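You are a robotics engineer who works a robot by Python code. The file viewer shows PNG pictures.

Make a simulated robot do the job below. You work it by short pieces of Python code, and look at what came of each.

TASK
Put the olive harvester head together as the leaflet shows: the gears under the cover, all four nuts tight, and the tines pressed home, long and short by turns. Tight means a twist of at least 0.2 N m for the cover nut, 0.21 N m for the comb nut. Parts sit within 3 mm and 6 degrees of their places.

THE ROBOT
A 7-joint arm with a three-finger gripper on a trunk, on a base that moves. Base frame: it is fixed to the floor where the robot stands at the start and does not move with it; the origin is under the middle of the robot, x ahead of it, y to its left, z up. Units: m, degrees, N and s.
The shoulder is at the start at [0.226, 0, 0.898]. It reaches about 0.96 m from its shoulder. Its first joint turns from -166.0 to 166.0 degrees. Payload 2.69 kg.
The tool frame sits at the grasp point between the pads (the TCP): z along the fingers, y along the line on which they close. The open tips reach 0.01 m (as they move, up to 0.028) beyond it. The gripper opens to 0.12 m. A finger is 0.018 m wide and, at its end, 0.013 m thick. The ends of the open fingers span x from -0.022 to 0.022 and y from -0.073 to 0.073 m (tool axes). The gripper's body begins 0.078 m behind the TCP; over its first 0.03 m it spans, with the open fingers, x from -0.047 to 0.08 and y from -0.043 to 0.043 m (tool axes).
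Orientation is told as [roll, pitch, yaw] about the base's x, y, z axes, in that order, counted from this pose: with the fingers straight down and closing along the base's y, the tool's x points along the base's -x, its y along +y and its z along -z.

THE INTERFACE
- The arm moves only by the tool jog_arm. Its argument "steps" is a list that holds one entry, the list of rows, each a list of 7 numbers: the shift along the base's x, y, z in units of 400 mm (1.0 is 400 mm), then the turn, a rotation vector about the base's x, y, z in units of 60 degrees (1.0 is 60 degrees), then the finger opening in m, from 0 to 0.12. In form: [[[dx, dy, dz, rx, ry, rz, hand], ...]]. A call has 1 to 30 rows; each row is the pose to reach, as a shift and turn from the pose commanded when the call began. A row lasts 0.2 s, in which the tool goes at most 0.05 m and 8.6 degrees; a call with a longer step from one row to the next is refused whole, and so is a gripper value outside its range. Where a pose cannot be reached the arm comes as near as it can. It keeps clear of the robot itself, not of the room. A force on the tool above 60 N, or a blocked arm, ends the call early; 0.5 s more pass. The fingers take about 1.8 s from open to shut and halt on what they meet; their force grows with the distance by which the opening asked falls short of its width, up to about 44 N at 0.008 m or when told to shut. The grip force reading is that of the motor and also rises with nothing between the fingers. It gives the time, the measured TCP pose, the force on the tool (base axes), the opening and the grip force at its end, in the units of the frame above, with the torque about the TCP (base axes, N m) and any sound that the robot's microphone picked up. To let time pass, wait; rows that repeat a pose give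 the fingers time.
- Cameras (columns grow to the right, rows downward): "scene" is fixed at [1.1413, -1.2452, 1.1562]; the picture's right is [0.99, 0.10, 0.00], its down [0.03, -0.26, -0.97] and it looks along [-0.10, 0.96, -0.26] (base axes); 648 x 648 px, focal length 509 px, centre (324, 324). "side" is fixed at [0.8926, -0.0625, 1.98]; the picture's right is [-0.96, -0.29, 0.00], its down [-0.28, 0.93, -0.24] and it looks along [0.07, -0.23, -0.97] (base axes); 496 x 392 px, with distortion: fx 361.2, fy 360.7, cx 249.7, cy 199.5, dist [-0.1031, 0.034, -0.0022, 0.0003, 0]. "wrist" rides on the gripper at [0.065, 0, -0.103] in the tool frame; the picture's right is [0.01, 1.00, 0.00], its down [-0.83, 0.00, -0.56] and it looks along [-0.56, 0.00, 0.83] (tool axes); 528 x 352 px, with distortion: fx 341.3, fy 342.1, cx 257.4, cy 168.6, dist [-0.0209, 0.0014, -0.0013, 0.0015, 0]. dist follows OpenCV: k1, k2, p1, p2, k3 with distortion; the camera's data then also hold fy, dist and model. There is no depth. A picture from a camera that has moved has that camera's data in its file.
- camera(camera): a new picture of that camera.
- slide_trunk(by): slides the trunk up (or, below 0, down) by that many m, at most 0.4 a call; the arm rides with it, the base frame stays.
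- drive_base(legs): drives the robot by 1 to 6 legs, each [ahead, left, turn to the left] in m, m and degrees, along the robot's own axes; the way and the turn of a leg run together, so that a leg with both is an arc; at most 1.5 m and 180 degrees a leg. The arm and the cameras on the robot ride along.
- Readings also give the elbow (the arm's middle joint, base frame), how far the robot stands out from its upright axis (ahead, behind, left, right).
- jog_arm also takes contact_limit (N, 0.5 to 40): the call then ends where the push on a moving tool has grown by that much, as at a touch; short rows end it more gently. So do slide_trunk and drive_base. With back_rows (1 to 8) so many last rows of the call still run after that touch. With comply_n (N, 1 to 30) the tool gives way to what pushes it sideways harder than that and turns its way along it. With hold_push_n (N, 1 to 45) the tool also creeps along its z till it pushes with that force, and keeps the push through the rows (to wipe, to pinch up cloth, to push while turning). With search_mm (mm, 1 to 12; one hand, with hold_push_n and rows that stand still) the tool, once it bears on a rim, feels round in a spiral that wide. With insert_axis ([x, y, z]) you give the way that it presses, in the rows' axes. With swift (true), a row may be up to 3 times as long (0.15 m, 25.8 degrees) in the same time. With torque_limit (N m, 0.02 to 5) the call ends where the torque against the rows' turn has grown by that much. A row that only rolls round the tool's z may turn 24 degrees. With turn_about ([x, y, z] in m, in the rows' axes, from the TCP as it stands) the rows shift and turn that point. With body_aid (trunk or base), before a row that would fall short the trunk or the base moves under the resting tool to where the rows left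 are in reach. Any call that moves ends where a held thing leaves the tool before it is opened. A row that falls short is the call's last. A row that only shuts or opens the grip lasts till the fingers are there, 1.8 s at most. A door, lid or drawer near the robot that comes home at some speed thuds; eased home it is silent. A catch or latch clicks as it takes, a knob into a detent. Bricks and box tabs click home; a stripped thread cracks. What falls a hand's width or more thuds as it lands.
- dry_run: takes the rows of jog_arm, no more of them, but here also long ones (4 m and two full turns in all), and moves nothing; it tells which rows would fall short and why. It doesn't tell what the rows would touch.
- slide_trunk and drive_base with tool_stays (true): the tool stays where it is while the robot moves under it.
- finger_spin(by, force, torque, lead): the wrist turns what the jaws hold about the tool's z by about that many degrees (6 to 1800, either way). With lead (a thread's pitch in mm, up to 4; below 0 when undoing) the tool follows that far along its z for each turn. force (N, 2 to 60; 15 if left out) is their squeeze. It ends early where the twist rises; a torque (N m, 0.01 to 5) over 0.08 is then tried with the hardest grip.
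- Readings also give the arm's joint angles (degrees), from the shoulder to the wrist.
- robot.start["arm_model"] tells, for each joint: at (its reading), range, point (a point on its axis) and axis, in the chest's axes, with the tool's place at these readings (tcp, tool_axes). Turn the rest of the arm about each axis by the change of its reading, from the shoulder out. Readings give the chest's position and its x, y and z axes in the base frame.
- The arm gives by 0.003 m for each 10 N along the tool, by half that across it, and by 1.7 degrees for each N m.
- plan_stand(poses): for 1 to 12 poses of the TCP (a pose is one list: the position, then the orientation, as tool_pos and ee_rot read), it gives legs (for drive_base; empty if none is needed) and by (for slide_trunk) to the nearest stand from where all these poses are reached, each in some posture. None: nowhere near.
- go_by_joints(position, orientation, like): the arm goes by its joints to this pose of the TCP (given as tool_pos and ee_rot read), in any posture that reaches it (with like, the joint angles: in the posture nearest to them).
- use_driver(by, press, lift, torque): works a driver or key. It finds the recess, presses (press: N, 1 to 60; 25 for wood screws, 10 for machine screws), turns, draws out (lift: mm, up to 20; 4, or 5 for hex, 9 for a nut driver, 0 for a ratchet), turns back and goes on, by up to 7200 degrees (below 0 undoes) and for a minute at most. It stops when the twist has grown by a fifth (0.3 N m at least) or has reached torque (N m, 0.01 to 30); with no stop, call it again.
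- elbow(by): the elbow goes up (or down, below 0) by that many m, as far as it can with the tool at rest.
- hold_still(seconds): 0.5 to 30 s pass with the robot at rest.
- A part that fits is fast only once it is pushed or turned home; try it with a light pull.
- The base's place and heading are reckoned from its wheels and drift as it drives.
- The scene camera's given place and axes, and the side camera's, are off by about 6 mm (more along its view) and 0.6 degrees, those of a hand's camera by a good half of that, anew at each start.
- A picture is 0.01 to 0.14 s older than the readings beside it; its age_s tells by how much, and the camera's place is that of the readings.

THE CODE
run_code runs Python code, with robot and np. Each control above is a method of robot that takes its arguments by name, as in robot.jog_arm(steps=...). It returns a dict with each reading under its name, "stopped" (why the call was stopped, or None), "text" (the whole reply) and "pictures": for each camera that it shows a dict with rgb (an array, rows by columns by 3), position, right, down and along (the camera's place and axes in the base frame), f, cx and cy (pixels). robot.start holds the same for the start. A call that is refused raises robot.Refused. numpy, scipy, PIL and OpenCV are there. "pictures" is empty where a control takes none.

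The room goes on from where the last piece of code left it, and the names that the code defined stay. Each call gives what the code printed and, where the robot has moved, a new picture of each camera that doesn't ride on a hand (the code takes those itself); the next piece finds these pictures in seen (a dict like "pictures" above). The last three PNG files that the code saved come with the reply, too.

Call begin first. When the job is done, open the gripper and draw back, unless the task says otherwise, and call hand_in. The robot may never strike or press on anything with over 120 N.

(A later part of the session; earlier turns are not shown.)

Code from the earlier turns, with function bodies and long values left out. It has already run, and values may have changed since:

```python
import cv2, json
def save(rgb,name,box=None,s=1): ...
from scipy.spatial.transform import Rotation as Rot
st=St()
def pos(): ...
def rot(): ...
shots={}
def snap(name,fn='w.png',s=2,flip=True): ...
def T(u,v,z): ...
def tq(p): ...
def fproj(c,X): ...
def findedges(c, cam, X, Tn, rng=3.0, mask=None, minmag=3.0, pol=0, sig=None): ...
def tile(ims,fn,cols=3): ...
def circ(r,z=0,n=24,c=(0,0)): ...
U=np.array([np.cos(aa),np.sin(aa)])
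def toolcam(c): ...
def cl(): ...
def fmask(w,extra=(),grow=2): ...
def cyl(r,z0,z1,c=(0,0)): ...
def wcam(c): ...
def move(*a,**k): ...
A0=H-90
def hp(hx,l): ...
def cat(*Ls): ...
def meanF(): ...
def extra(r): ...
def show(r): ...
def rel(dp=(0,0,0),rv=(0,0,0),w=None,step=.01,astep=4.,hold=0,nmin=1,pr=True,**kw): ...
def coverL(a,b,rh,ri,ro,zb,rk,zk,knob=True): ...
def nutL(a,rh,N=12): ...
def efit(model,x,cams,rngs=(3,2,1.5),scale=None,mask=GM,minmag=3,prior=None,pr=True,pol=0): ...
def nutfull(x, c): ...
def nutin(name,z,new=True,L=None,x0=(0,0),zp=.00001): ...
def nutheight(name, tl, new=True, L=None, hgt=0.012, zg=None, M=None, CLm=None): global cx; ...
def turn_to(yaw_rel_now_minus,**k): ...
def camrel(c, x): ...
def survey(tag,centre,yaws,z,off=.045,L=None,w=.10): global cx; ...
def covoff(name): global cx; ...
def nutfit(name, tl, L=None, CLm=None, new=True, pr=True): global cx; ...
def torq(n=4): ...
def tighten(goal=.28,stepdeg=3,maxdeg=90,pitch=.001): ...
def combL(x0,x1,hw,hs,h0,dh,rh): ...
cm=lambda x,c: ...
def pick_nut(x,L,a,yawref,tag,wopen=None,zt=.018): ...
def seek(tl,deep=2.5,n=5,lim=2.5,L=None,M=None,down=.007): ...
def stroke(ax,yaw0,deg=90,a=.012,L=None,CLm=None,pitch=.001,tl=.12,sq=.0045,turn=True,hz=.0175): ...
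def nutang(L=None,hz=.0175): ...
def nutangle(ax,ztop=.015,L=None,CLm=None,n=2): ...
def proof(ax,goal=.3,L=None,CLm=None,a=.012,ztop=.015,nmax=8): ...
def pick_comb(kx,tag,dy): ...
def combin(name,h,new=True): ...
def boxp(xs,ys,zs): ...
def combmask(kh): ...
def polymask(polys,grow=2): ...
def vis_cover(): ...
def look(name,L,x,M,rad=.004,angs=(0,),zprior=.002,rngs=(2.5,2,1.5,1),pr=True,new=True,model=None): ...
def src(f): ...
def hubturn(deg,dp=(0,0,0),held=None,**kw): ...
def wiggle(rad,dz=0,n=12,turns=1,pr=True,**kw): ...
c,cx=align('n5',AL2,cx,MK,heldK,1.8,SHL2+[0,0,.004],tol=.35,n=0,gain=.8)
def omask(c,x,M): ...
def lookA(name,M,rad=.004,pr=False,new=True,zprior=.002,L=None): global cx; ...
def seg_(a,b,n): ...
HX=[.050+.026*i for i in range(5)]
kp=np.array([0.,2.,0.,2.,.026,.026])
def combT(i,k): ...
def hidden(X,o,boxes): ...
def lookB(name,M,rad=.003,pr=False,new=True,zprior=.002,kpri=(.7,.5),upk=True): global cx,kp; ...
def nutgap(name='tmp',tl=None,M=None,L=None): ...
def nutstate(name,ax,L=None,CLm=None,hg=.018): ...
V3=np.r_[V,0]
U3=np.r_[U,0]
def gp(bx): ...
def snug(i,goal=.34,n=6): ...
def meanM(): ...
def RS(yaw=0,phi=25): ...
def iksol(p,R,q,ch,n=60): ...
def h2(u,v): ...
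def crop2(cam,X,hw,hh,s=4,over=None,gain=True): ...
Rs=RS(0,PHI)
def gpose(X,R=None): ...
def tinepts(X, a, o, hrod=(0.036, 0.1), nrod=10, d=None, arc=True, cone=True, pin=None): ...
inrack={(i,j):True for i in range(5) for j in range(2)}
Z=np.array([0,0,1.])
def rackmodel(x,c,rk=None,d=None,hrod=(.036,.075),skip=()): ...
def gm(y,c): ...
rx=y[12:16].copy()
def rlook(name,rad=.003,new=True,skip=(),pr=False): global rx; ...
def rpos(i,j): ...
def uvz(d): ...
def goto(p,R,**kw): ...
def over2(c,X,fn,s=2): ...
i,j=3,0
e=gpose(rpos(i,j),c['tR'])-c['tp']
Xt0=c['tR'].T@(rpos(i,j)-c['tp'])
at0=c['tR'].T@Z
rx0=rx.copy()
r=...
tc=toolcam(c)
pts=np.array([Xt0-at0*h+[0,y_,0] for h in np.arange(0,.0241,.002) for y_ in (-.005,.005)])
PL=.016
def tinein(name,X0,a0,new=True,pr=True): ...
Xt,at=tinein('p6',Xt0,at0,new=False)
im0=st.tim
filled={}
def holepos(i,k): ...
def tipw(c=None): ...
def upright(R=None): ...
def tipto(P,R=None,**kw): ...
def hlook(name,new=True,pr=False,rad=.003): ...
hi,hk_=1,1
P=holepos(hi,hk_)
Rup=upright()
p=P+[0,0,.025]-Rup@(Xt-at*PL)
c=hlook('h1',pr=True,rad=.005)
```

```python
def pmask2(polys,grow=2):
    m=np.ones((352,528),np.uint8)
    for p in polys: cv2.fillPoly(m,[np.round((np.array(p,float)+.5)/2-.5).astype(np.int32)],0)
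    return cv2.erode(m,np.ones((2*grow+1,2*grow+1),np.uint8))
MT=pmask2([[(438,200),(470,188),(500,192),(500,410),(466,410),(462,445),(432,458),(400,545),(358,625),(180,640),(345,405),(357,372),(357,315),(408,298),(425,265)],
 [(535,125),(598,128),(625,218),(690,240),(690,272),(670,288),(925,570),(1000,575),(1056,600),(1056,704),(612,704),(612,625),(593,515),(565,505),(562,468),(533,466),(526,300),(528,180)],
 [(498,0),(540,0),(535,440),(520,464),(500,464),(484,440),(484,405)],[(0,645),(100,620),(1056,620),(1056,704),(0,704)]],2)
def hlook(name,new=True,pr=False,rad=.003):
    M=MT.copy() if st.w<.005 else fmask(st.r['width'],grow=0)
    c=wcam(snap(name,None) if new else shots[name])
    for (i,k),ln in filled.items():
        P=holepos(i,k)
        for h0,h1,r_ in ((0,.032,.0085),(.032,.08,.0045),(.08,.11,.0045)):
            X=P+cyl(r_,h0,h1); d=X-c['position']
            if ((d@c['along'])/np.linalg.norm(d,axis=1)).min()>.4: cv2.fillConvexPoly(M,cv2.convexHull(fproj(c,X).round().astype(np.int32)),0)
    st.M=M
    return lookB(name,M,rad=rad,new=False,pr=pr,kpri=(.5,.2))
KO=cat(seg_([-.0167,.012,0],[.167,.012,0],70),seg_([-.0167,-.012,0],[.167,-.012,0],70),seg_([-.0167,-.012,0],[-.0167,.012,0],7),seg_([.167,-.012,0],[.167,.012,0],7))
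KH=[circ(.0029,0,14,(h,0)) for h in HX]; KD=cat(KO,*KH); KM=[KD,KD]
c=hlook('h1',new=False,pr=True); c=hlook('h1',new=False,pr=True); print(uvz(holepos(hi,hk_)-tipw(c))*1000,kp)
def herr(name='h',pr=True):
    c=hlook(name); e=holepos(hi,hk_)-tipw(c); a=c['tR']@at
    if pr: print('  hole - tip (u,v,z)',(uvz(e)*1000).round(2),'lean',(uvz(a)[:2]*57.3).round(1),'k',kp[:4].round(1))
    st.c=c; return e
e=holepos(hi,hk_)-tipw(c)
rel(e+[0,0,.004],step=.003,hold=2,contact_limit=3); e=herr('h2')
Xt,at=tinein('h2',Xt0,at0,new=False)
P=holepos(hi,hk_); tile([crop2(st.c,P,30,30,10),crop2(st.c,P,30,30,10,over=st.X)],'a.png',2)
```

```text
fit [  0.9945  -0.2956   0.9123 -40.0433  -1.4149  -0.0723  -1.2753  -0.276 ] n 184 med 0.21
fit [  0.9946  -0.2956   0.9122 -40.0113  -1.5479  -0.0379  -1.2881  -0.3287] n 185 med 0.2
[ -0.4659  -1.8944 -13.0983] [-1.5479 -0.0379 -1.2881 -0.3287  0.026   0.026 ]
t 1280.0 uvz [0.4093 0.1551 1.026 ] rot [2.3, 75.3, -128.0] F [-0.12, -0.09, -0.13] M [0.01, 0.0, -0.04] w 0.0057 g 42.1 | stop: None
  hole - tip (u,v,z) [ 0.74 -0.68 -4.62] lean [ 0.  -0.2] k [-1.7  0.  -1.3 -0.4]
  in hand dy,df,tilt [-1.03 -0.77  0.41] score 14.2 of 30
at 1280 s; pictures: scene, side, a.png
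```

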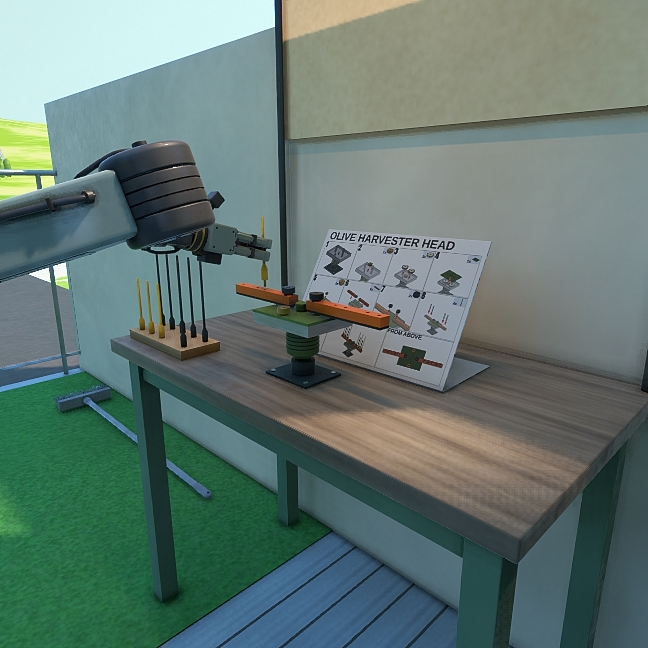

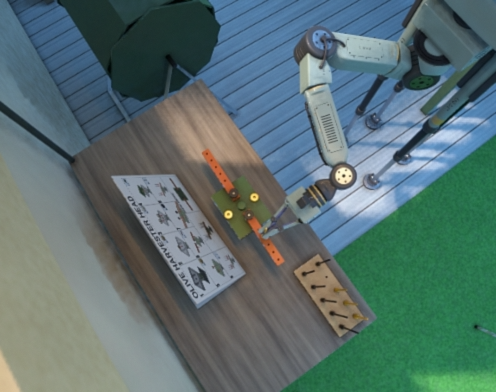

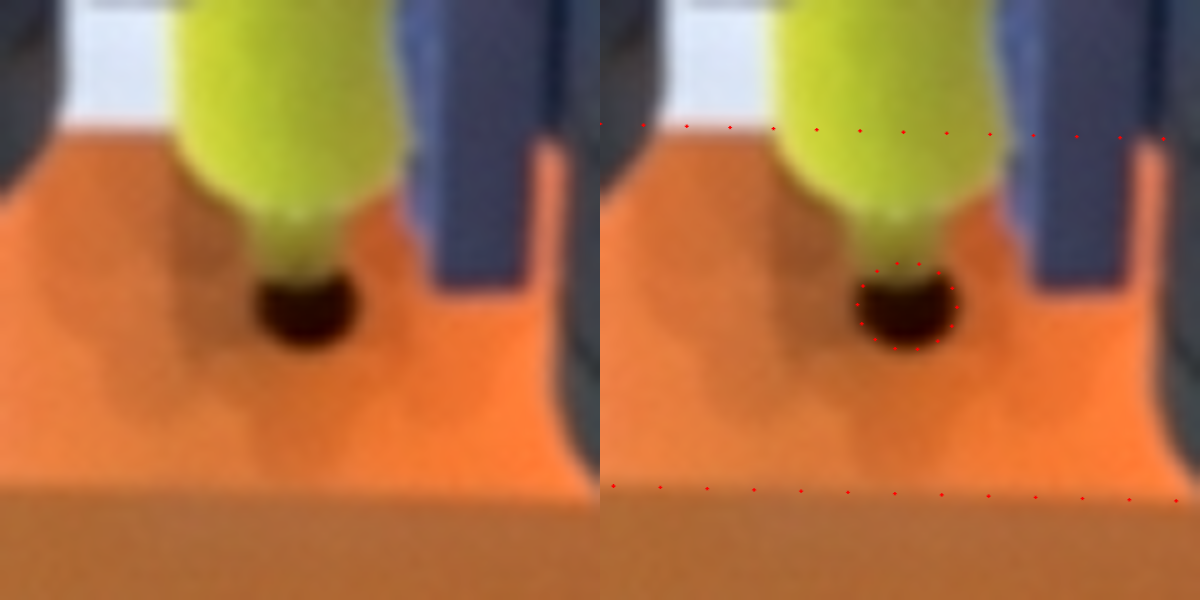

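```python
Xt,at=tinein('p6',Xt0,at0,new=False)
rel(np.r_[e[:2]*.8,-.002],hold=2,pr=False); e=herr()
if np.linalg.norm(e[:2])>.0005: rel(np.r_[e[:2]*.7,0],hold=2,pr=False); e=herr()
r=rel([0,0,-.009],step=.001,contact_limit=2.5); e=herr('h3'); print(meanF())
P=holepos(hi,hk_); tile([crop2(st.c,P,30,30,10),crop2(st.c,P,30,30,10,over=st.X)],'a.png',2)
```

```text
in hand dy,df,tilt [-1.12  0.22  0.36] score 19.0 of 30
  hole - tip (u,v,z) [ 0.01  0.01 -2.48] lean [ 0.  -0.1] k [-1.8  0.  -1.2 -0.4]
t 1283.2 uvz [0.4107 0.154  1.0168] rot [2.7, 75.5, -127.9] F [1.1, 0.7, -0.8] M [0.04, -0.08, 0.01] w 0.0057 g 42.8 | stop: stopped in row 9: the force on the tool changed by as much as was aske
  hole - tip (u,v,z) [ 0.39 -0.44  5.19] lean [-0.1 -0.4] k [-1.8  0.1 -1.2 -0.4]
[ 0.86  0.98 -0.74]
at 1284 s; pictures: scene, side, a.png
```

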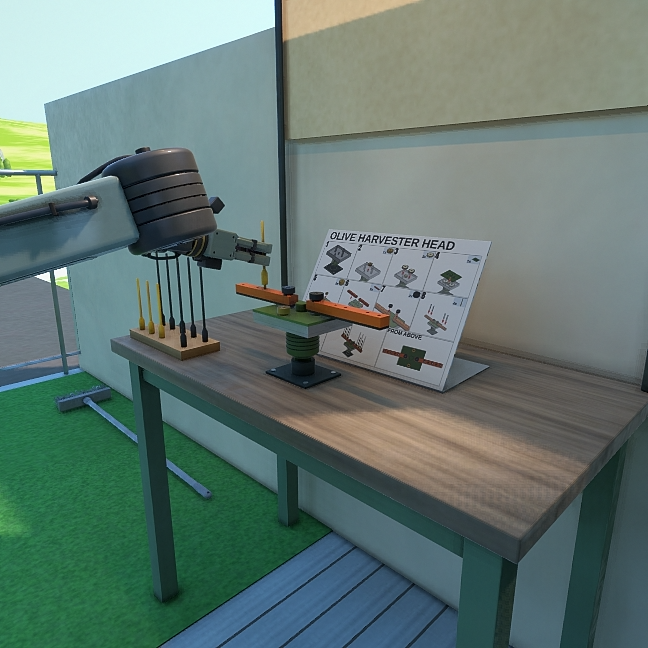

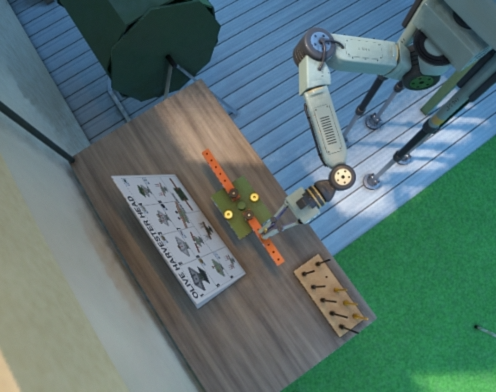

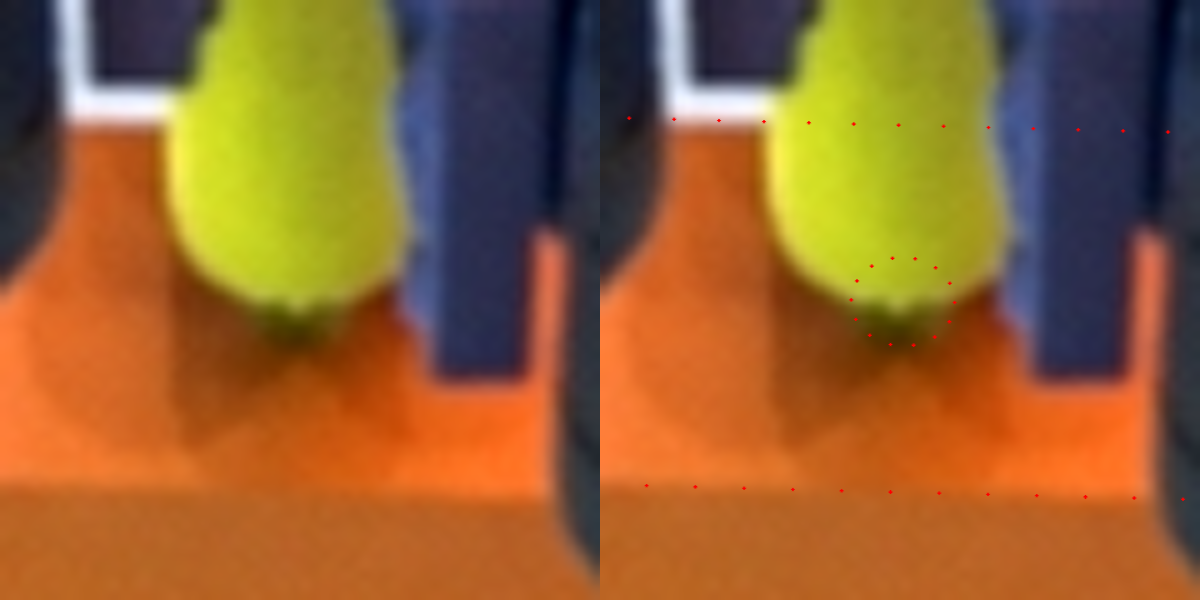

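```python
def pstep(dz,lat=True):
    F=np.array(st.r['contact_force']); d=np.r_[np.clip(F[:2]*.00012,-.0006,.0006) if lat and np.linalg.norm(F[:2])>1.5 else [0,0],dz]
    r=rel(d,step=.001,hold=2,pr=False); F=np.array(r.get('mean force',r['contact_force'])); e=herr(pr=False)
    print('  depth %.1f lat %s F(u,v,z) %s M %s lean %s k %s'%(e[2]*1000,(uvz(e)[:2]*1000).round(1),uvz(F).round(1),uvz(np.array(r['moment'])).round(2),(uvz(st.c['tR']@at)[:2]*57.3).round(1),kp[2*hi:2*hi+2].round(1)),r['stopped'] or '')
    return e,F
for k in range(14):
    e,F=pstep(-.0015)
    if F[2]>12: break
P=holepos(hi,hk_); tile([crop2(st.c,P,30,30,10),crop2(st.c,P,30,30,10,over=st.X)],'a.png',2)
```

```text
depth 5.0 lat [ 0.3 -0.4] F(u,v,z) [0.3 1.8 2. ] M [0.2  0.06 0.01] lean [ 0.1 -0.1] k [-1.1 -0.4] 
  depth 5.7 lat [ 0.3 -0.4] F(u,v,z) [0.2 1.1 3.8] M [ 0.1  -0.03 -0.01] lean [ 0.1 -0.1] k [-1.  -0.4] 
  depth 8.7 lat [ 0.3 -0.3] F(u,v,z) [0.  1.2 1.9] M [ 0.14  0.01 -0.02] lean [0.1 0.1] k [-0.9 -0.4] 
  depth 9.3 lat [ 0.3 -0.4] F(u,v,z) [0.2 0.7 3.5] M [ 0.12  0.01 -0.03] lean [ 0.1 -0.1] k [-0.8 -0.4] 
  depth 9.8 lat [ 0.3 -0.3] F(u,v,z) [-0.2  1.2  5.4] M [ 0.17 -0.04  0.02] lean [ 0.1 -0.2] k [-0.8 -0.4] 
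  depth 10.1 lat [ 0.3 -0.4] F(u,v,z) [0.2 0.1 5.9] M [0.13 0.03 0.05] lean [ 0.2 -0.1] k [-0.7 -0.4] 
  depth 10.8 lat [ 0.3 -0.3] F(u,v,z) [ 0.2 -1.   8.7] M [ 0.01 -0.03  0.01] lean [ 0.1 -0. ] k [-0.7 -0.4] 
  depth 11.2 lat [ 0.3 -0.3] F(u,v,z) [ 0.5 -0.8  9.6] M [ 0.07 -0.03 -0.05] lean [ 0.1 -0.1] k [-0.7 -0.4] 
  depth 11.6 lat [ 0.3 -0.4] F(u,v,z) [-0.   0.9 10.9] M [ 0.28  0.   -0.01] lean [ 0.1 -0.7] k [-0.7 -0.3] 
   >> ['heard: snap']
  depth 14.8 lat [ 0.3 -0.3] F(u,v,z) [1.1 0.7 9.3] M [ 0.19 -0.04 -0.02] lean [ 0.  -0.4] k [-0.6 -0.3] 
  depth 15.6 lat [ 0.3 -0.5] F(u,v,z) [-0.4  0.3  9.7] M [0.15 0.05 0.01] lean [ 0.1 -0.5] k [-0.6 -0.3] 
  depth 15.6 lat [ 0.2 -0.5] F(u,v,z) [-0.4  0.5 12.5] M [0.17 0.04 0.05] lean [ 0.2 -0.6] k [-0.7 -0.3]
at 1295 s; pictures: scene, side, a.png
```

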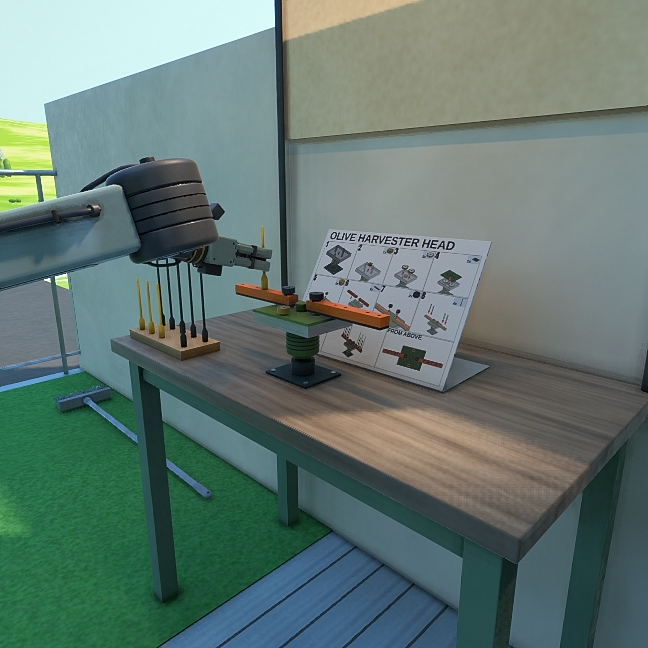

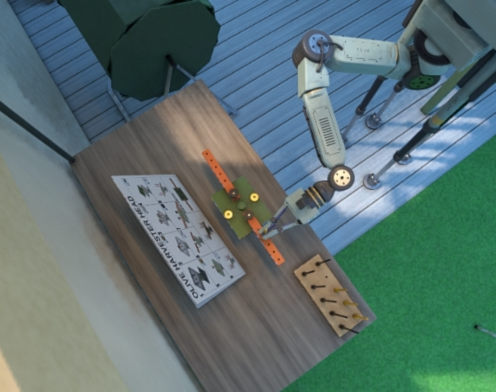

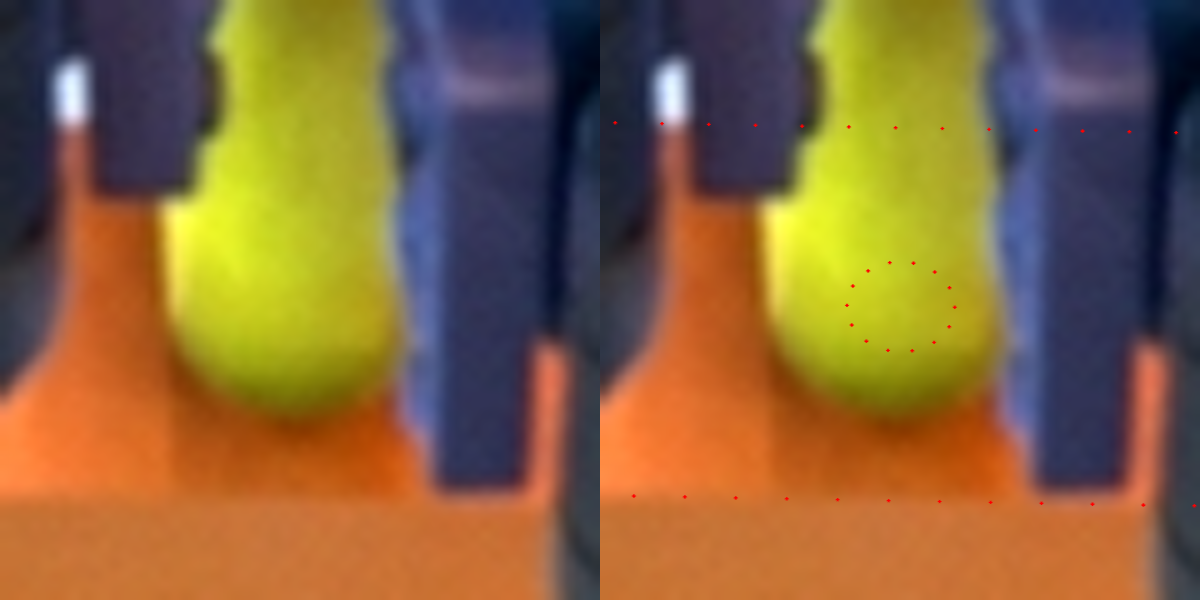

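```python
for k in range(2): e,F=pstep(-.0015)
for k in range(12):
    e,F=pstep(.002)
    if F[2]<-3.5: break
e,F=pstep(-.0015)
rel(w=.0125,hold=1)
r=rel(-V3*.05,step=.006,contact_limit=3,hold=1)
filled[(hi,hk_)]='s'
def upKM():
    global KM
    KM=[cat(KO,*[KH[k] for k in range(5) if (i,k) not in filled]) for i in (0,1)]
upKM(); c=hlook('h5'); over2(c,np.vstack([st.X,tinepts(holepos(hi,hk_),Z,c['position'])[0]]),'a.png'); print(kp)
```

```text
depth 15.7 lat [ 0.3 -0.6] F(u,v,z) [-0.4  1.  14.5] M [0.26 0.03 0.  ] lean [ 0.2 -0.9] k [-0.7 -0.2] 
  depth 15.7 lat [ 0.3 -0.6] F(u,v,z) [-0.3  0.3 17.5] M [ 0.31  0.04 -0.01] lean [ 0.2 -1. ] k [-0.7 -0.2] 
  depth 15.7 lat [ 0.2 -0.5] F(u,v,z) [-0.5  0.5 13.2] M [0.29 0.03 0.02] lean [ 0.2 -0.7] k [-0.6 -0.2] 
  depth 15.7 lat [ 0.1 -0.4] F(u,v,z) [ 0.1 -0.8 10.6] M [ 0.13 -0.01 -0.03] lean [ 0.1 -0.4] k [-0.6 -0.2] 
  depth 15.6 lat [ 0.1 -0.4] F(u,v,z) [0.2 1.5 7.5] M [0.22 0.   0.03] lean [ 0.1 -0.4] k [-0.6 -0.2] 
  depth 15.6 lat [ 0.1 -0.3] F(u,v,z) [0.2 0.  4.6] M [ 0.09 -0.01 -0.01] lean [ 0.1 -0. ] k [-0.6 -0.2] 
  depth 15.7 lat [ 0.1 -0.3] F(u,v,z) [-0.1  0.1  2.2] M [0.09 0.05 0.02] lean [ 0.2 -0. ] k [-0.6 -0.2] 
  depth 15.5 lat [ 0.  -0.3] F(u,v,z) [-0.2  0.1 -1.9] M [-0.    0.04  0.  ] lean [0.1 0.3] k [-0.6 -0.3] 
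  depth 14.8 lat [-0.1 -0.2] F(u,v,z) [-0.8  0.2 -8.9] M [-0.14  0.04 -0.01] lean [0.2 0.6] k [-0.6 -0.3] 
  depth 14.1 lat [ 0.  -0.2] F(u,v,z) [-0.9 -2.1 -7.7] M [-0.27  0.05 -0.03] lean [0.1 0.7] k [-0.7 -0.3] 
t 1305.6 uvz [0.41   0.1549 1.0082] rot [1.6, 74.1, -128.9] F [-0.09, 0.02, -0.47] M [-0.01, 0.03, -0.03] w 0.012 g 0.0 | stop: None
t 1308.0 uvz [0.4098 0.1056 1.0083] rot [1.6, 74.8, -128.8] F [0.3, -0.6, -0.5] M [0.01, -0.04, -0.02] w 0.012 g 0.1 | stop: None
[-3.3433  0.6582 -0.6699 -0.4323  0.026   0.026 ]
at 1308 s; pictures: scene, side, a.png
```

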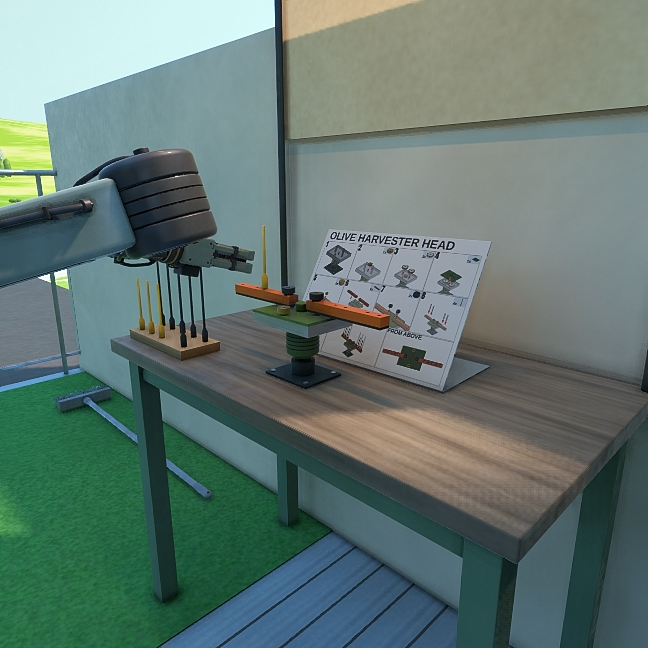

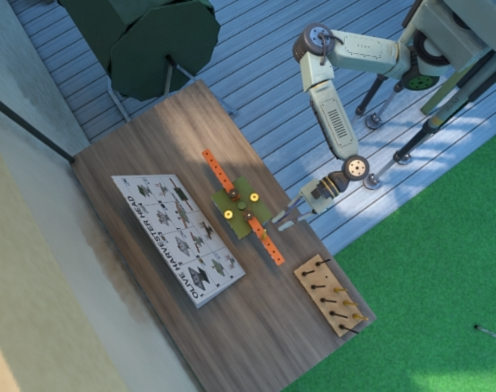

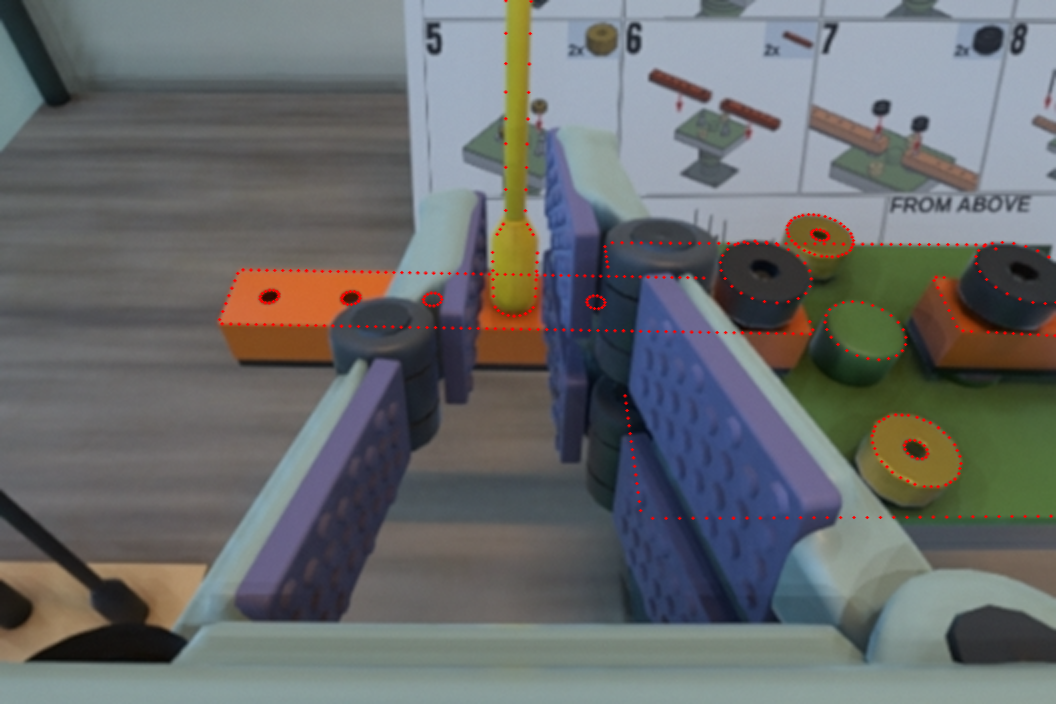

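```python
kp[0:2]=[-1.27,-.1]
def hlook(name,new=True,pr=False,rad=.003,both=False):
    M=MT.copy() if st.w<.005 else fmask(st.r['width'],grow=0)
    c=wcam(snap(name,None) if new else shots[name])
    for (i,k),ln in filled.items():
        P=holepos(i,k)
        for h0,h1,r_ in ((0,.032,.0085),(.032,.08,.0045),(.08,.11,.0045)):
            X=P+cyl(r_,h0,h1); d=X-c['position']
            if ((d@c['along'])/np.linalg.norm(d,axis=1)).min()>.4: cv2.fillConvexPoly(M,cv2.convexHull(fproj(c,X).round().astype(np.int32)),0)
    st.M=M; old=kp.copy()
    c=lookB(name,M,rad=rad,new=False,pr=pr,kpri=(.5,.2))
    if not both: o=1-hi; kp[2*o:2*o+2]=old[2*o:2*o+2]
    return c
def tineheight(c,i,k,M=None):
    P=holepos(i,k); m=lambda x,c:tinepts(P+U3*x[0]+Z*x[1],Z+U3*x[2],c['position'],(.036,.075),6)
    x=efit(m,[0,0,0],[c],(2.5,2,1.5,1),[.001,.001,.01],M,minmag=2,prior=[.005,.01,.05],pr=False)
    st.tim=np.hstack([crop2(c,P+Z*.012,22,32,7),crop2(c,P+Z*.012,22,32,7,over=m([x[0],0,x[2]],c)[0])]); return x*[1000,1000,57.3]
c=hlook('h5',new=False); c=hlook('h5',new=False); print(tineheight(c,1,1),kp); im1=st.tim
c=hlook('h6'); print(tineheight(c,1,1),kp)
save(cv2.resize(np.hstack([im1,st.tim]),None,fx=1.3,fy=1.3),'a.png')
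```

```text
[-0.2291 -0.3589  0.0628] [-1.27   -0.1    -0.5333 -0.5307  0.026   0.026 ]
[-0.4142 -0.2819  0.2177] [-1.27   -0.1    -0.541  -0.5794  0.026   0.026 ]
at 1308 s; pictures: a.png
```

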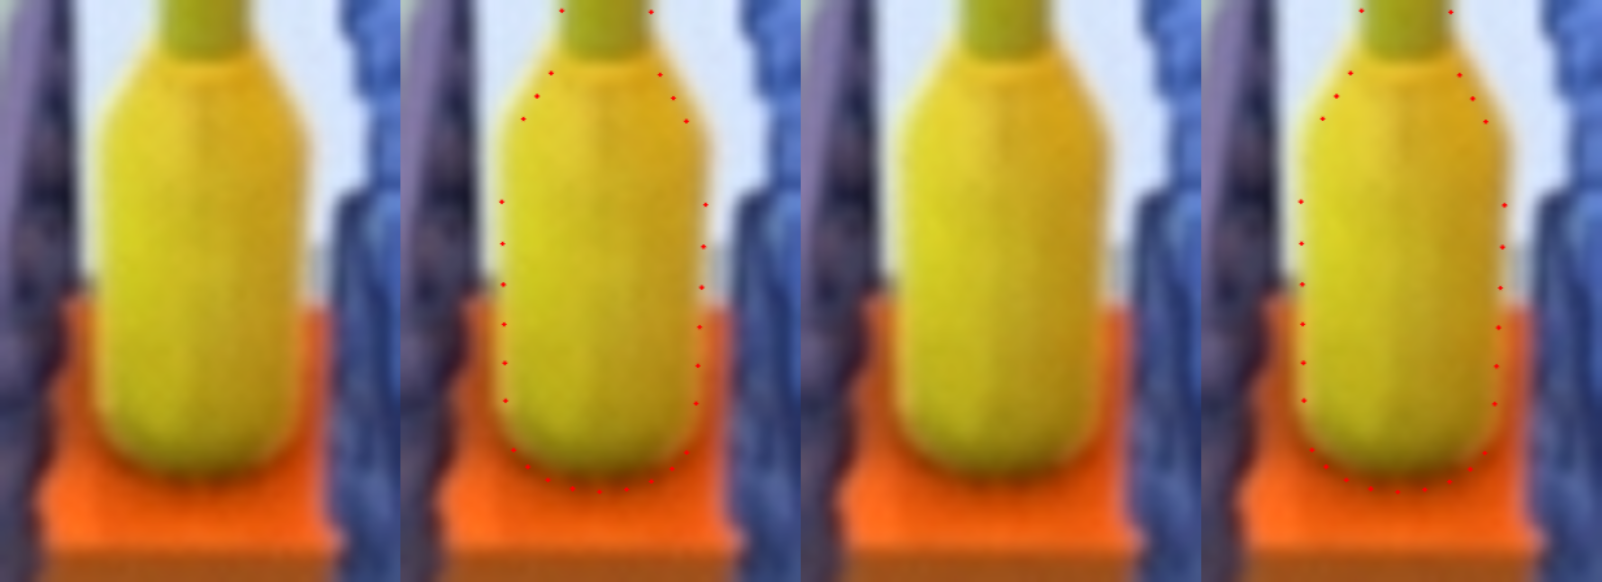

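```python
def unload():
    for k in range(8):
        F=np.array(st.r.get('mean force',st.r['contact_force']))
        if F[2]<2.5: break
        rel(np.r_[np.clip(F[:2]*.0001,-.0005,.0005),min(.004,(F[2]-1)/2400)],step=.0015,hold=2,pr=False)
    return F
def press_home(Fmax=16.5,dz=-.002,n=14):
    for k in range(n):
        e,F=pstep(dz)
        if F[2]>Fmax: break
    return e,F
def regrip(i,k,lift=0.):
    global Xt,at
    goto(gpose(holepos(i,k)+Z*lift)-V3*.02,Rs,w=.0125,step=.006,hold=2,contact_limit=2.5,pr=False); c=hlook('g')
    r=goto(gpose(holepos(i,k)+Z*lift),Rs,step=.004,hold=2,contact_limit=2.5)
    for _ in range(3):
        c=hlook('g'); e=gpose(holepos(i,k)+Z*lift,c['tR'])-c['tp']; print('  ',(uvz(e)*1000).round(1))
        if abs(e[:2]@U)<.0006: break
        rel(e*.7,hold=2,pr=False)
    Xt=c['tR'].T@(holepos(i,k)+Z*lift-c['tp']); at=c['tR'].T@Z
    return rel(w=0.,hold=2)
regrip(1,1,.0015)
e,F=press_home(); print(unload())
rel(w=.0125,hold=1); r=rel(-V3*.05,step=.006,contact_limit=3,hold=1)
c=hlook('h7'); c=hlook('h7',new=False); print(tineheight(c,1,1),kp)
save(cv2.resize(np.hstack([im1,st.tim]),None,fx=1.3,fy=1.3),'a.png')
```

```text
t 1311.5 uvz [0.4095 0.1553 1.0076] rot [0.5, 75.0, -129.9] F [0.29, -0.25, 0.09] M [-0.01, 0.02, -0.03] w 0.012 g 0.0 | stop: None
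   [ 1.4 -0.8 -0.5]
   [-0.7  0.1  0.5]
   [ 0.5  0.2 -0.5]
t 1314.2 uvz [0.4104 0.1538 1.008 ] rot [1.2, 75.1, -129.2] F [0.5, -0.51, 0.17] M [-0.07, -0.11, 0.0] w 0.0056 g 42.3 | stop: None
  depth 14.5 lat [-0.9 -0.2] F(u,v,z) [0.7 0.9 4.4] M [ 0.19 -0.07  0.  ] lean [-0.1 -0.4] k [-0.4 -0.5] 
  depth 14.6 lat [-0.9 -0.3] F(u,v,z) [1.2 0.7 6.9] M [ 0.19 -0.07 -0.02] lean [-0.1 -0.7] k [-0.4 -0.4] 
  depth 14.6 lat [-1.  -0.2] F(u,v,z) [ 1.8 -0.3  9. ] M [ 0.14 -0.15 -0.08] lean [-0.2 -0.5] k [-0.3 -0.4] 
  depth 16.0 lat [-0.9 -0.3] F(u,v,z) [ 2.1 -0.5 10.3] M [ 0.18 -0.2  -0.03] lean [-0.3 -0.5] k [-0.5 -0.4] 
  depth 16.0 lat [-0.9 -0.2] F(u,v,z) [ 1.7  0.4 13.4] M [ 0.29 -0.14 -0.03] lean [-0.2 -1.1] k [-0.3 -0.3] 
  depth 16.0 lat [-0.9 -0.3] F(u,v,z) [ 1.5  1.4 16.2] M [ 0.36 -0.08 -0.02] lean [-0.1 -1.4] k [-0.3 -0.3] 
  depth 16.2 lat [-0.8 -0.4] F(u,v,z) [ 1.8 -1.  20.4] M [ 0.28 -0.18 -0.07] lean [-0.2 -1.5] k [-0.3 -0.3] 
[-0.42 -0.14  2.03]
t 1326.1 uvz [0.4114 0.1539 1.0045] rot [0.0, 75.5, -130.1] F [0.16, 0.44, 0.57] M [0.01, 0.0, 0.0] w 0.0118 g 0.7 | stop: None
t 1328.6 uvz [0.412  0.1045 1.0052] rot [0.1, 75.5, -130.3] F [-0.1, -0.4, -1.1] M [0.03, -0.04, 0.01] w 0.0118 g 0.0 | stop: None
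[-0.3245 -0.0141  0.511 ] [-1.27   -0.1    -0.5075 -0.5032  0.026   0.026 ]
at 1329 s; pictures: scene, side, a.png
```

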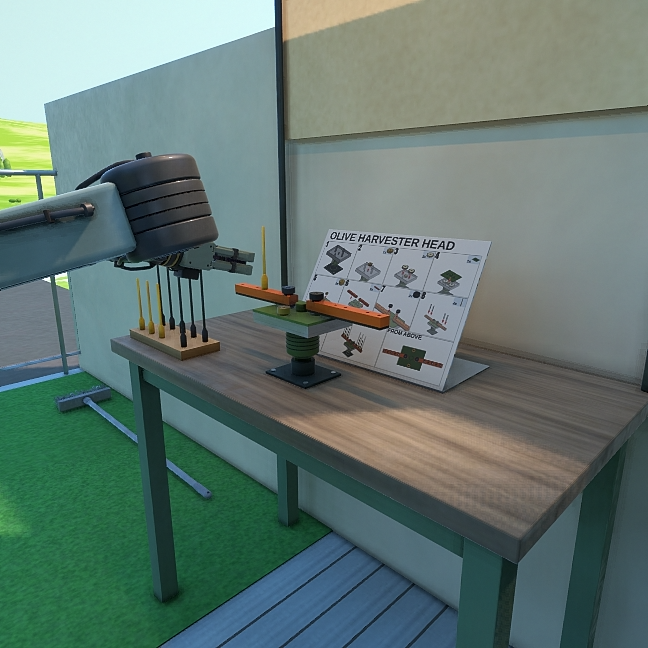

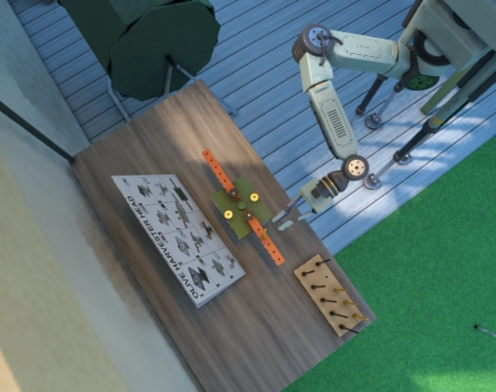

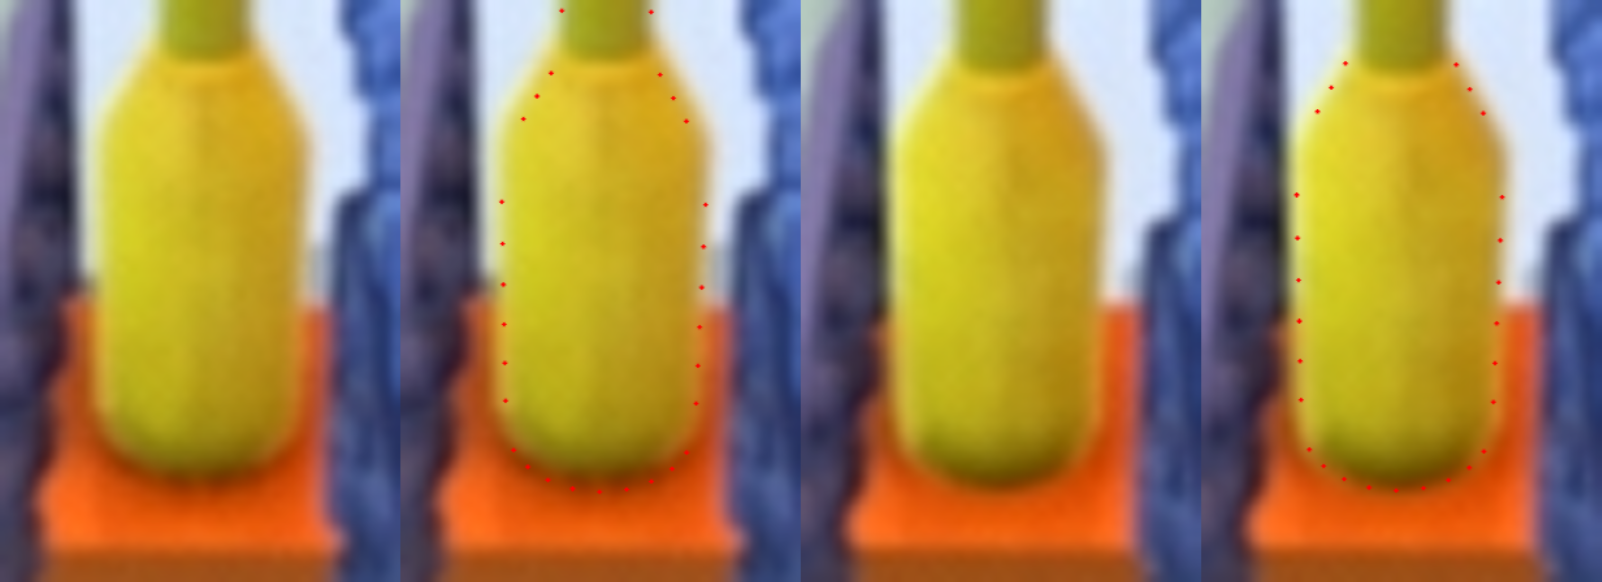

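```python
def chk(r,what):
    if r['stopped']: raise RuntimeError(what+': '+r['stopped'])
    return r
def via(p,R=None,step=.025,**kw):
    R=Rs if R is None else R; r=chk(move(p,R,step=step,pr=False,**kw),'via')
    e=np.linalg.norm(pos()-p)
    if e>.008: raise RuntimeError('fell short by %.3f: %s'%(e,r['text'][:300]))
    return r
def fetch(i,j):
    global Xt,at,Xt0,at0
    u,v,z=tq(pos())
    if u>.45: via(T(.43,.085,1.02),w=.024)
    if u>.31: via(T(.32,.0,.99),w=.024)
    g=gpose(rpos(i,j)); gu=tq(g)[0]; front=any(inrack[(k,0)] for k in range(5))
    if not front: assert j==1
    via(T(min(max(gu,.25),.30),-.012,.92),w=.024); via(T(gu,-.012 if front else .03,g[2]+.004))
    c=rlook('p0',rad=.005)
    chk(goto(gpose(rpos(i,j))-V3*.03,Rs,step=.012,hold=2,pr=False),'pre'); c=rlook('p1')
    chk(goto(gpose(rpos(i,j)),Rs,step=.005,hold=2,contact_limit=3,pr=False),'in')
    for k in range(4):
        c=rlook('p2'); e=gpose(rpos(i,j),c['tR'])-c['tp']; print('  grip err',(uvz(e)*1000).round(1))
        if (abs(e[:2]@U)<.0005 and np.linalg.norm(e)<.0016) or k==3: break
        rel(e*.7,hold=2,pr=False)
    assert abs(e[:2]@U)<.0015 and np.linalg.norm(e)<.003
    Xt0=c['tR'].T@(rpos(i,j)-c['tp']); at0=c['tR'].T@Z; rx0=rx.copy()
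    rel(w=.012,pr=False); r=rel(w=0.,hold=2); assert .004<r['width']<.007
    r=chk(rel([0,0,.008],step=.002,contact_limit=7),'lift'); r=chk(rel([0,0,.024],step=.004,contact_limit=7,pr=False),'lift')
    inrack[(i,j)]=False; st.cout=snap('p5',None)
    Xt,at=tinein('p5',Xt0,at0,new=False); im=st.tim
    if front: chk(rel(-V3*.055,step=.012,contact_limit=4,pr=False),'back')
    else: chk(rel(-V3*.075,step=.015,contact_limit=4,pr=False),'back')
    Xt,at=tinein('p6',Xt0,at0); st.fim=np.hstack([im,st.tim]); print('  rack',tq(rx0),round(rx0[3]-A0,2))
def place(i,k,kind):
    global hi,hk_
    hi,hk_=i,k; P=holepos(i,k); Rup=upright(); p=P+[0,0,.025]-Rup@(Xt-at*PL); pu=tq(p)[0]
    via(T(.30,max(0,tq(pos())[1]),1.0),rot())
    if pu>.46: via(T(.43,.085,1.05),Rup)
    via(p-V3*.055,Rup,hold=1); c=hlook('h0',rad=.005)
    chk(tipto(holepos(i,k)+[0,0,.012],step=.008,hold=2,contact_limit=3,pr=False),'over'); e=herr('h1')
    assert np.linalg.norm(e[:2])<.006
    r=rel(e*[.9,.9,1]+[0,0,.003],step=.003,hold=2,contact_limit=3,pr=False); e=herr('h2')
    for t in range(5):
        for _ in range(3):
            if np.linalg.norm(e[:2])<.0005: break
            rel(np.r_[e[:2]*.7,0],hold=2,pr=False); e=herr('h2')
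        r=rel([0,0,e[2]-.006],step=.001,contact_limit=2.5,pr=False); e=herr('h3')
        if e[2]>.0025: break
        if e[2]<.0008: rel([0,0,.002],hold=1,pr=False); e=herr('h2')
    st.pim=crop2(st.c,holepos(i,k),25,30,8,over=st.X)
    assert e[2]>.0025,'not in the hole'
    e,F=press_home(n=16)
    assert e[2]>.0148,'not home'
    unload(); rel(w=.012,hold=1); chk(rel(-V3*.05,step=.006,contact_limit=3,hold=1,pr=False),'out')
    filled[(i,k)]=kind; upKM(); c=hlook('h7'); c=hlook('h7',new=False); print('  seat (du,dz,lean)',tineheight(c,i,k).round(2),kp[:4].round(1))
    save(np.hstack([st.fim,st.pim,cv2.resize(st.tim,None,fx=480/448,fy=480/448)[:480]]),'a.png')
fetch(2,0); save(st.fim,'a.png'); cl()
```

```text
grip err [0.8 0.4 0.6]
  grip err [0.2 1.4 0.7]
t 1338.6 uvz [0.1524 0.0459 0.8664] rot [0.4, 74.8, -129.4] F [0.25, -0.27, 0.38] M [0.0, -0.05, 0.0] w 0.0058 g 42.4 | stop: None
t 1339.8 uvz [0.1511 0.0456 0.8756] rot [0.0, 74.8, -129.7] F [-0.3, 0.4, 0.2] M [-0.05, -0.03, 0.01] w 0.0058 g 42.2 | stop: None
  in hand dy,df,tilt [-0.22  0.14  0.28] score 16.0 of 30
  in hand dy,df,tilt [-1.26 -0.01  0.86] score 17.3 of 30
  rack [0.0518 0.0629 0.8009] -0.25
  q [-8.6, 106.6, -114.8, 104.9, -147.6, 97.0, 121.1] elb [ 0.4754 -0.1748  1.1203] tcp [ 0.1519 -0.0088  0.9016] {}
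at 1344 s; pictures: scene, side, a.png
```

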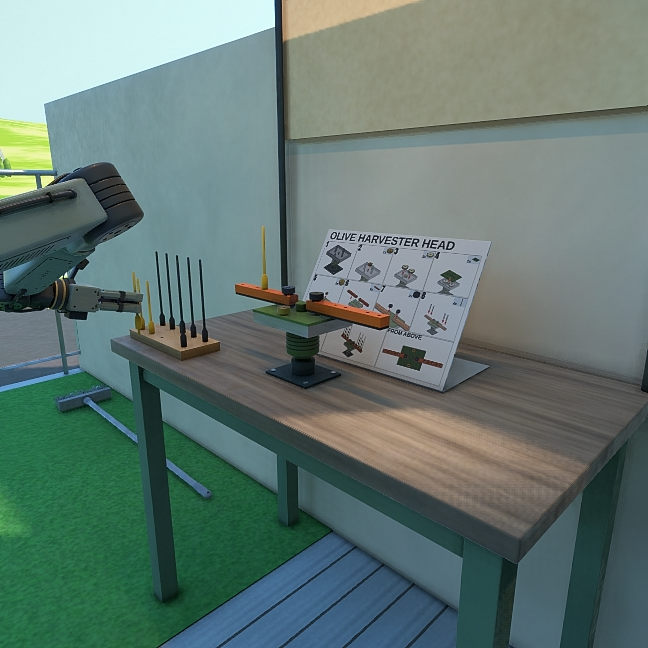

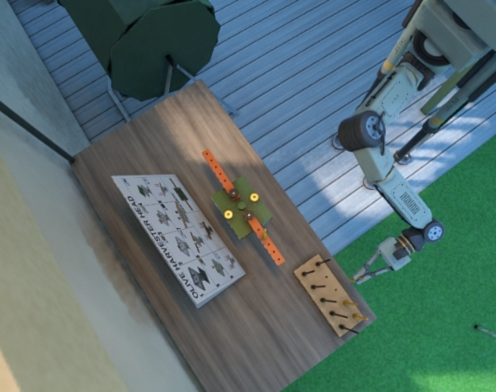

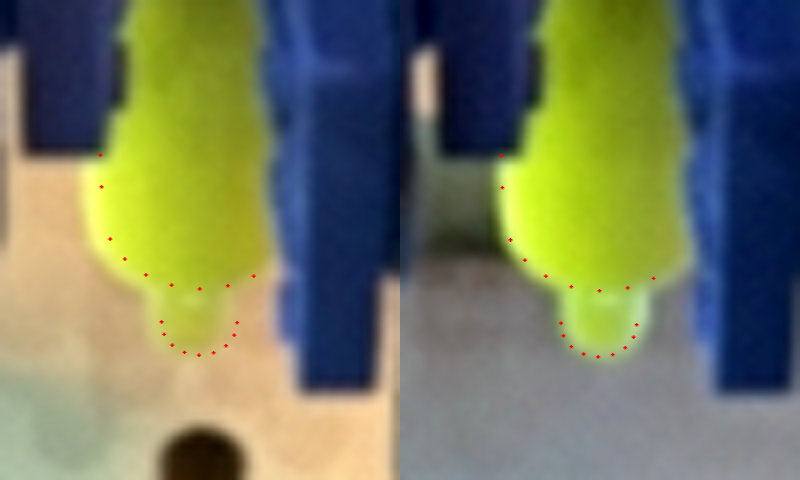

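```python
print(Xt0,at0,Xt,at, (Xt-at*PL))
Xt[1]=-.0012; at[1]=.0103; at/=np.linalg.norm(at)
place(1,3,'s'); cl()
```

```text
[-0.0588 -0.0001  0.0334] [ 0.965  -0.0005 -0.2622] [-0.0588 -0.0014  0.0334] [ 0.9649  0.0145 -0.2622] [-0.0742 -0.0016  0.0376]
  hole - tip (u,v,z) [  1.66  -0.18 -12.05] lean [ 0.1 -0. ] k [-1.3 -0.1 -0.1 -0.5]
  hole - tip (u,v,z) [-1.02  0.82 -1.5 ] lean [ 0.1 -0. ] k [-1.3 -0.1 -0.1 -0.5]
  hole - tip (u,v,z) [-0.45 -0.48 -1.63] lean [ 0.1 -0. ] k [-1.3 -0.1 -0.  -0.5]
  hole - tip (u,v,z) [ 1.04  0.62 -2.14] lean [ 0.1 -0. ] k [-1.3 -0.1 -0.  -0.5]
  hole - tip (u,v,z) [-0.07 -0.36 -1.8 ] lean [ 0.1 -0. ] k [-1.3 -0.1 -0.  -0.5]
  hole - tip (u,v,z) [-0.4  -1.02  4.89] lean [ 0. -0.] k [-1.3 -0.1 -0.1 -0.5]
  depth 6.3 lat [ 0.3 -1. ] F(u,v,z) [ 3.  -0.3  2.8] M [ 0.05 -0.27 -0.08] lean [-0.3 -0. ] k [-0.  -0.5] 
  depth 6.7 lat [ 0.2 -0.8] F(u,v,z) [ 1.1 -0.   3.7] M [ 0.06 -0.08 -0.01] lean [ 0.1 -0.1] k [ 0.1 -0.5] 
  depth 9.8 lat [ 0.2 -0.7] F(u,v,z) [ 0.8 -0.2  3.6] M [ 0.06 -0.02 -0.02] lean [ 0.1 -0.1] k [ 0.2 -0.5] 
  depth 10.5 lat [ 0.1 -0.7] F(u,v,z) [ 0.7 -1.   4.1] M [ 0.05 -0.03  0.01] lean [ 0.1 -0.1] k [ 0.2 -0.5] 
  depth 11.3 lat [-0.  -0.9] F(u,v,z) [1.3 0.4 5.8] M [ 0.1  -0.03  0.02] lean [ 0.1 -0.5] k [ 0.1 -0.5] 
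  depth 11.8 lat [ 0.2 -0.9] F(u,v,z) [1.1 0.9 7.9] M [ 0.26 -0.07 -0.04] lean [ 0.1 -0.6] k [ 0.2 -0.6] 
  depth 13.0 lat [ 0.3 -1.1] F(u,v,z) [ 0.6  0.4 11.2] M [ 0.23 -0.01 -0.02] lean [ 0.1 -0.8] k [ 0.2 -0.6] 
   >> ['heard: snap']
  depth 16.1 lat [-0.1 -1.2] F(u,v,z) [-0.2  0.5  9.8] M [ 0.23 -0.02  0.02] lean [ 0.1 -0.7] k [ 0.3 -0.6] 
  depth 17.0 lat [ 0.2 -1. ] F(u,v,z) [0.8 1.1 9.1] M [ 0.27 -0.06 -0.02] lean [ 0.1 -0.7] k [ 0.3 -0.6] 
  depth 17.0 lat [ 0.3 -1.1] F(u,v,z) [ 1.2 -0.9 13.4] M [ 0.15 -0.1   0.  ] lean [ 0.  -0.7] k [ 0.4 -0.6] 
  depth 18.0 lat [-0.1 -1.9] F(u,v,z) [ 1.7 -1.  16. ] M [ 0.22 -0.14  0.  ] lean [-0.  -1.1] k [ 0.5 -0.6] 
  depth 18.0 lat [ 0.  -1.8] F(u,v,z) [ 1.9 -0.8 18.4] M [ 0.23 -0.15 -0.05] lean [-0.1 -1.1] k [ 0.6 -0.6] 
t 1372.3 uvz [0.3582 0.153  1.004 ] rot [1.8, 74.9, -128.0] F [0.43, 0.17, 1.05] M [0.0, -0.04, 0.01] w 0.0118 g 0.0 | stop: None
  seat (du,dz,lean) [-0.61 -0.17 -0.03] [-1.3 -0.1  0.4 -0.7]
  q [31.4, 105.4, -95.1, 116.6, -154.7, 80.5, 98.7] elb [ 0.7078 -0.2021  1.1285] tcp [0.3595 0.1017 1.004 ] {}
at 1375 s; pictures: scene, side, a.png
```

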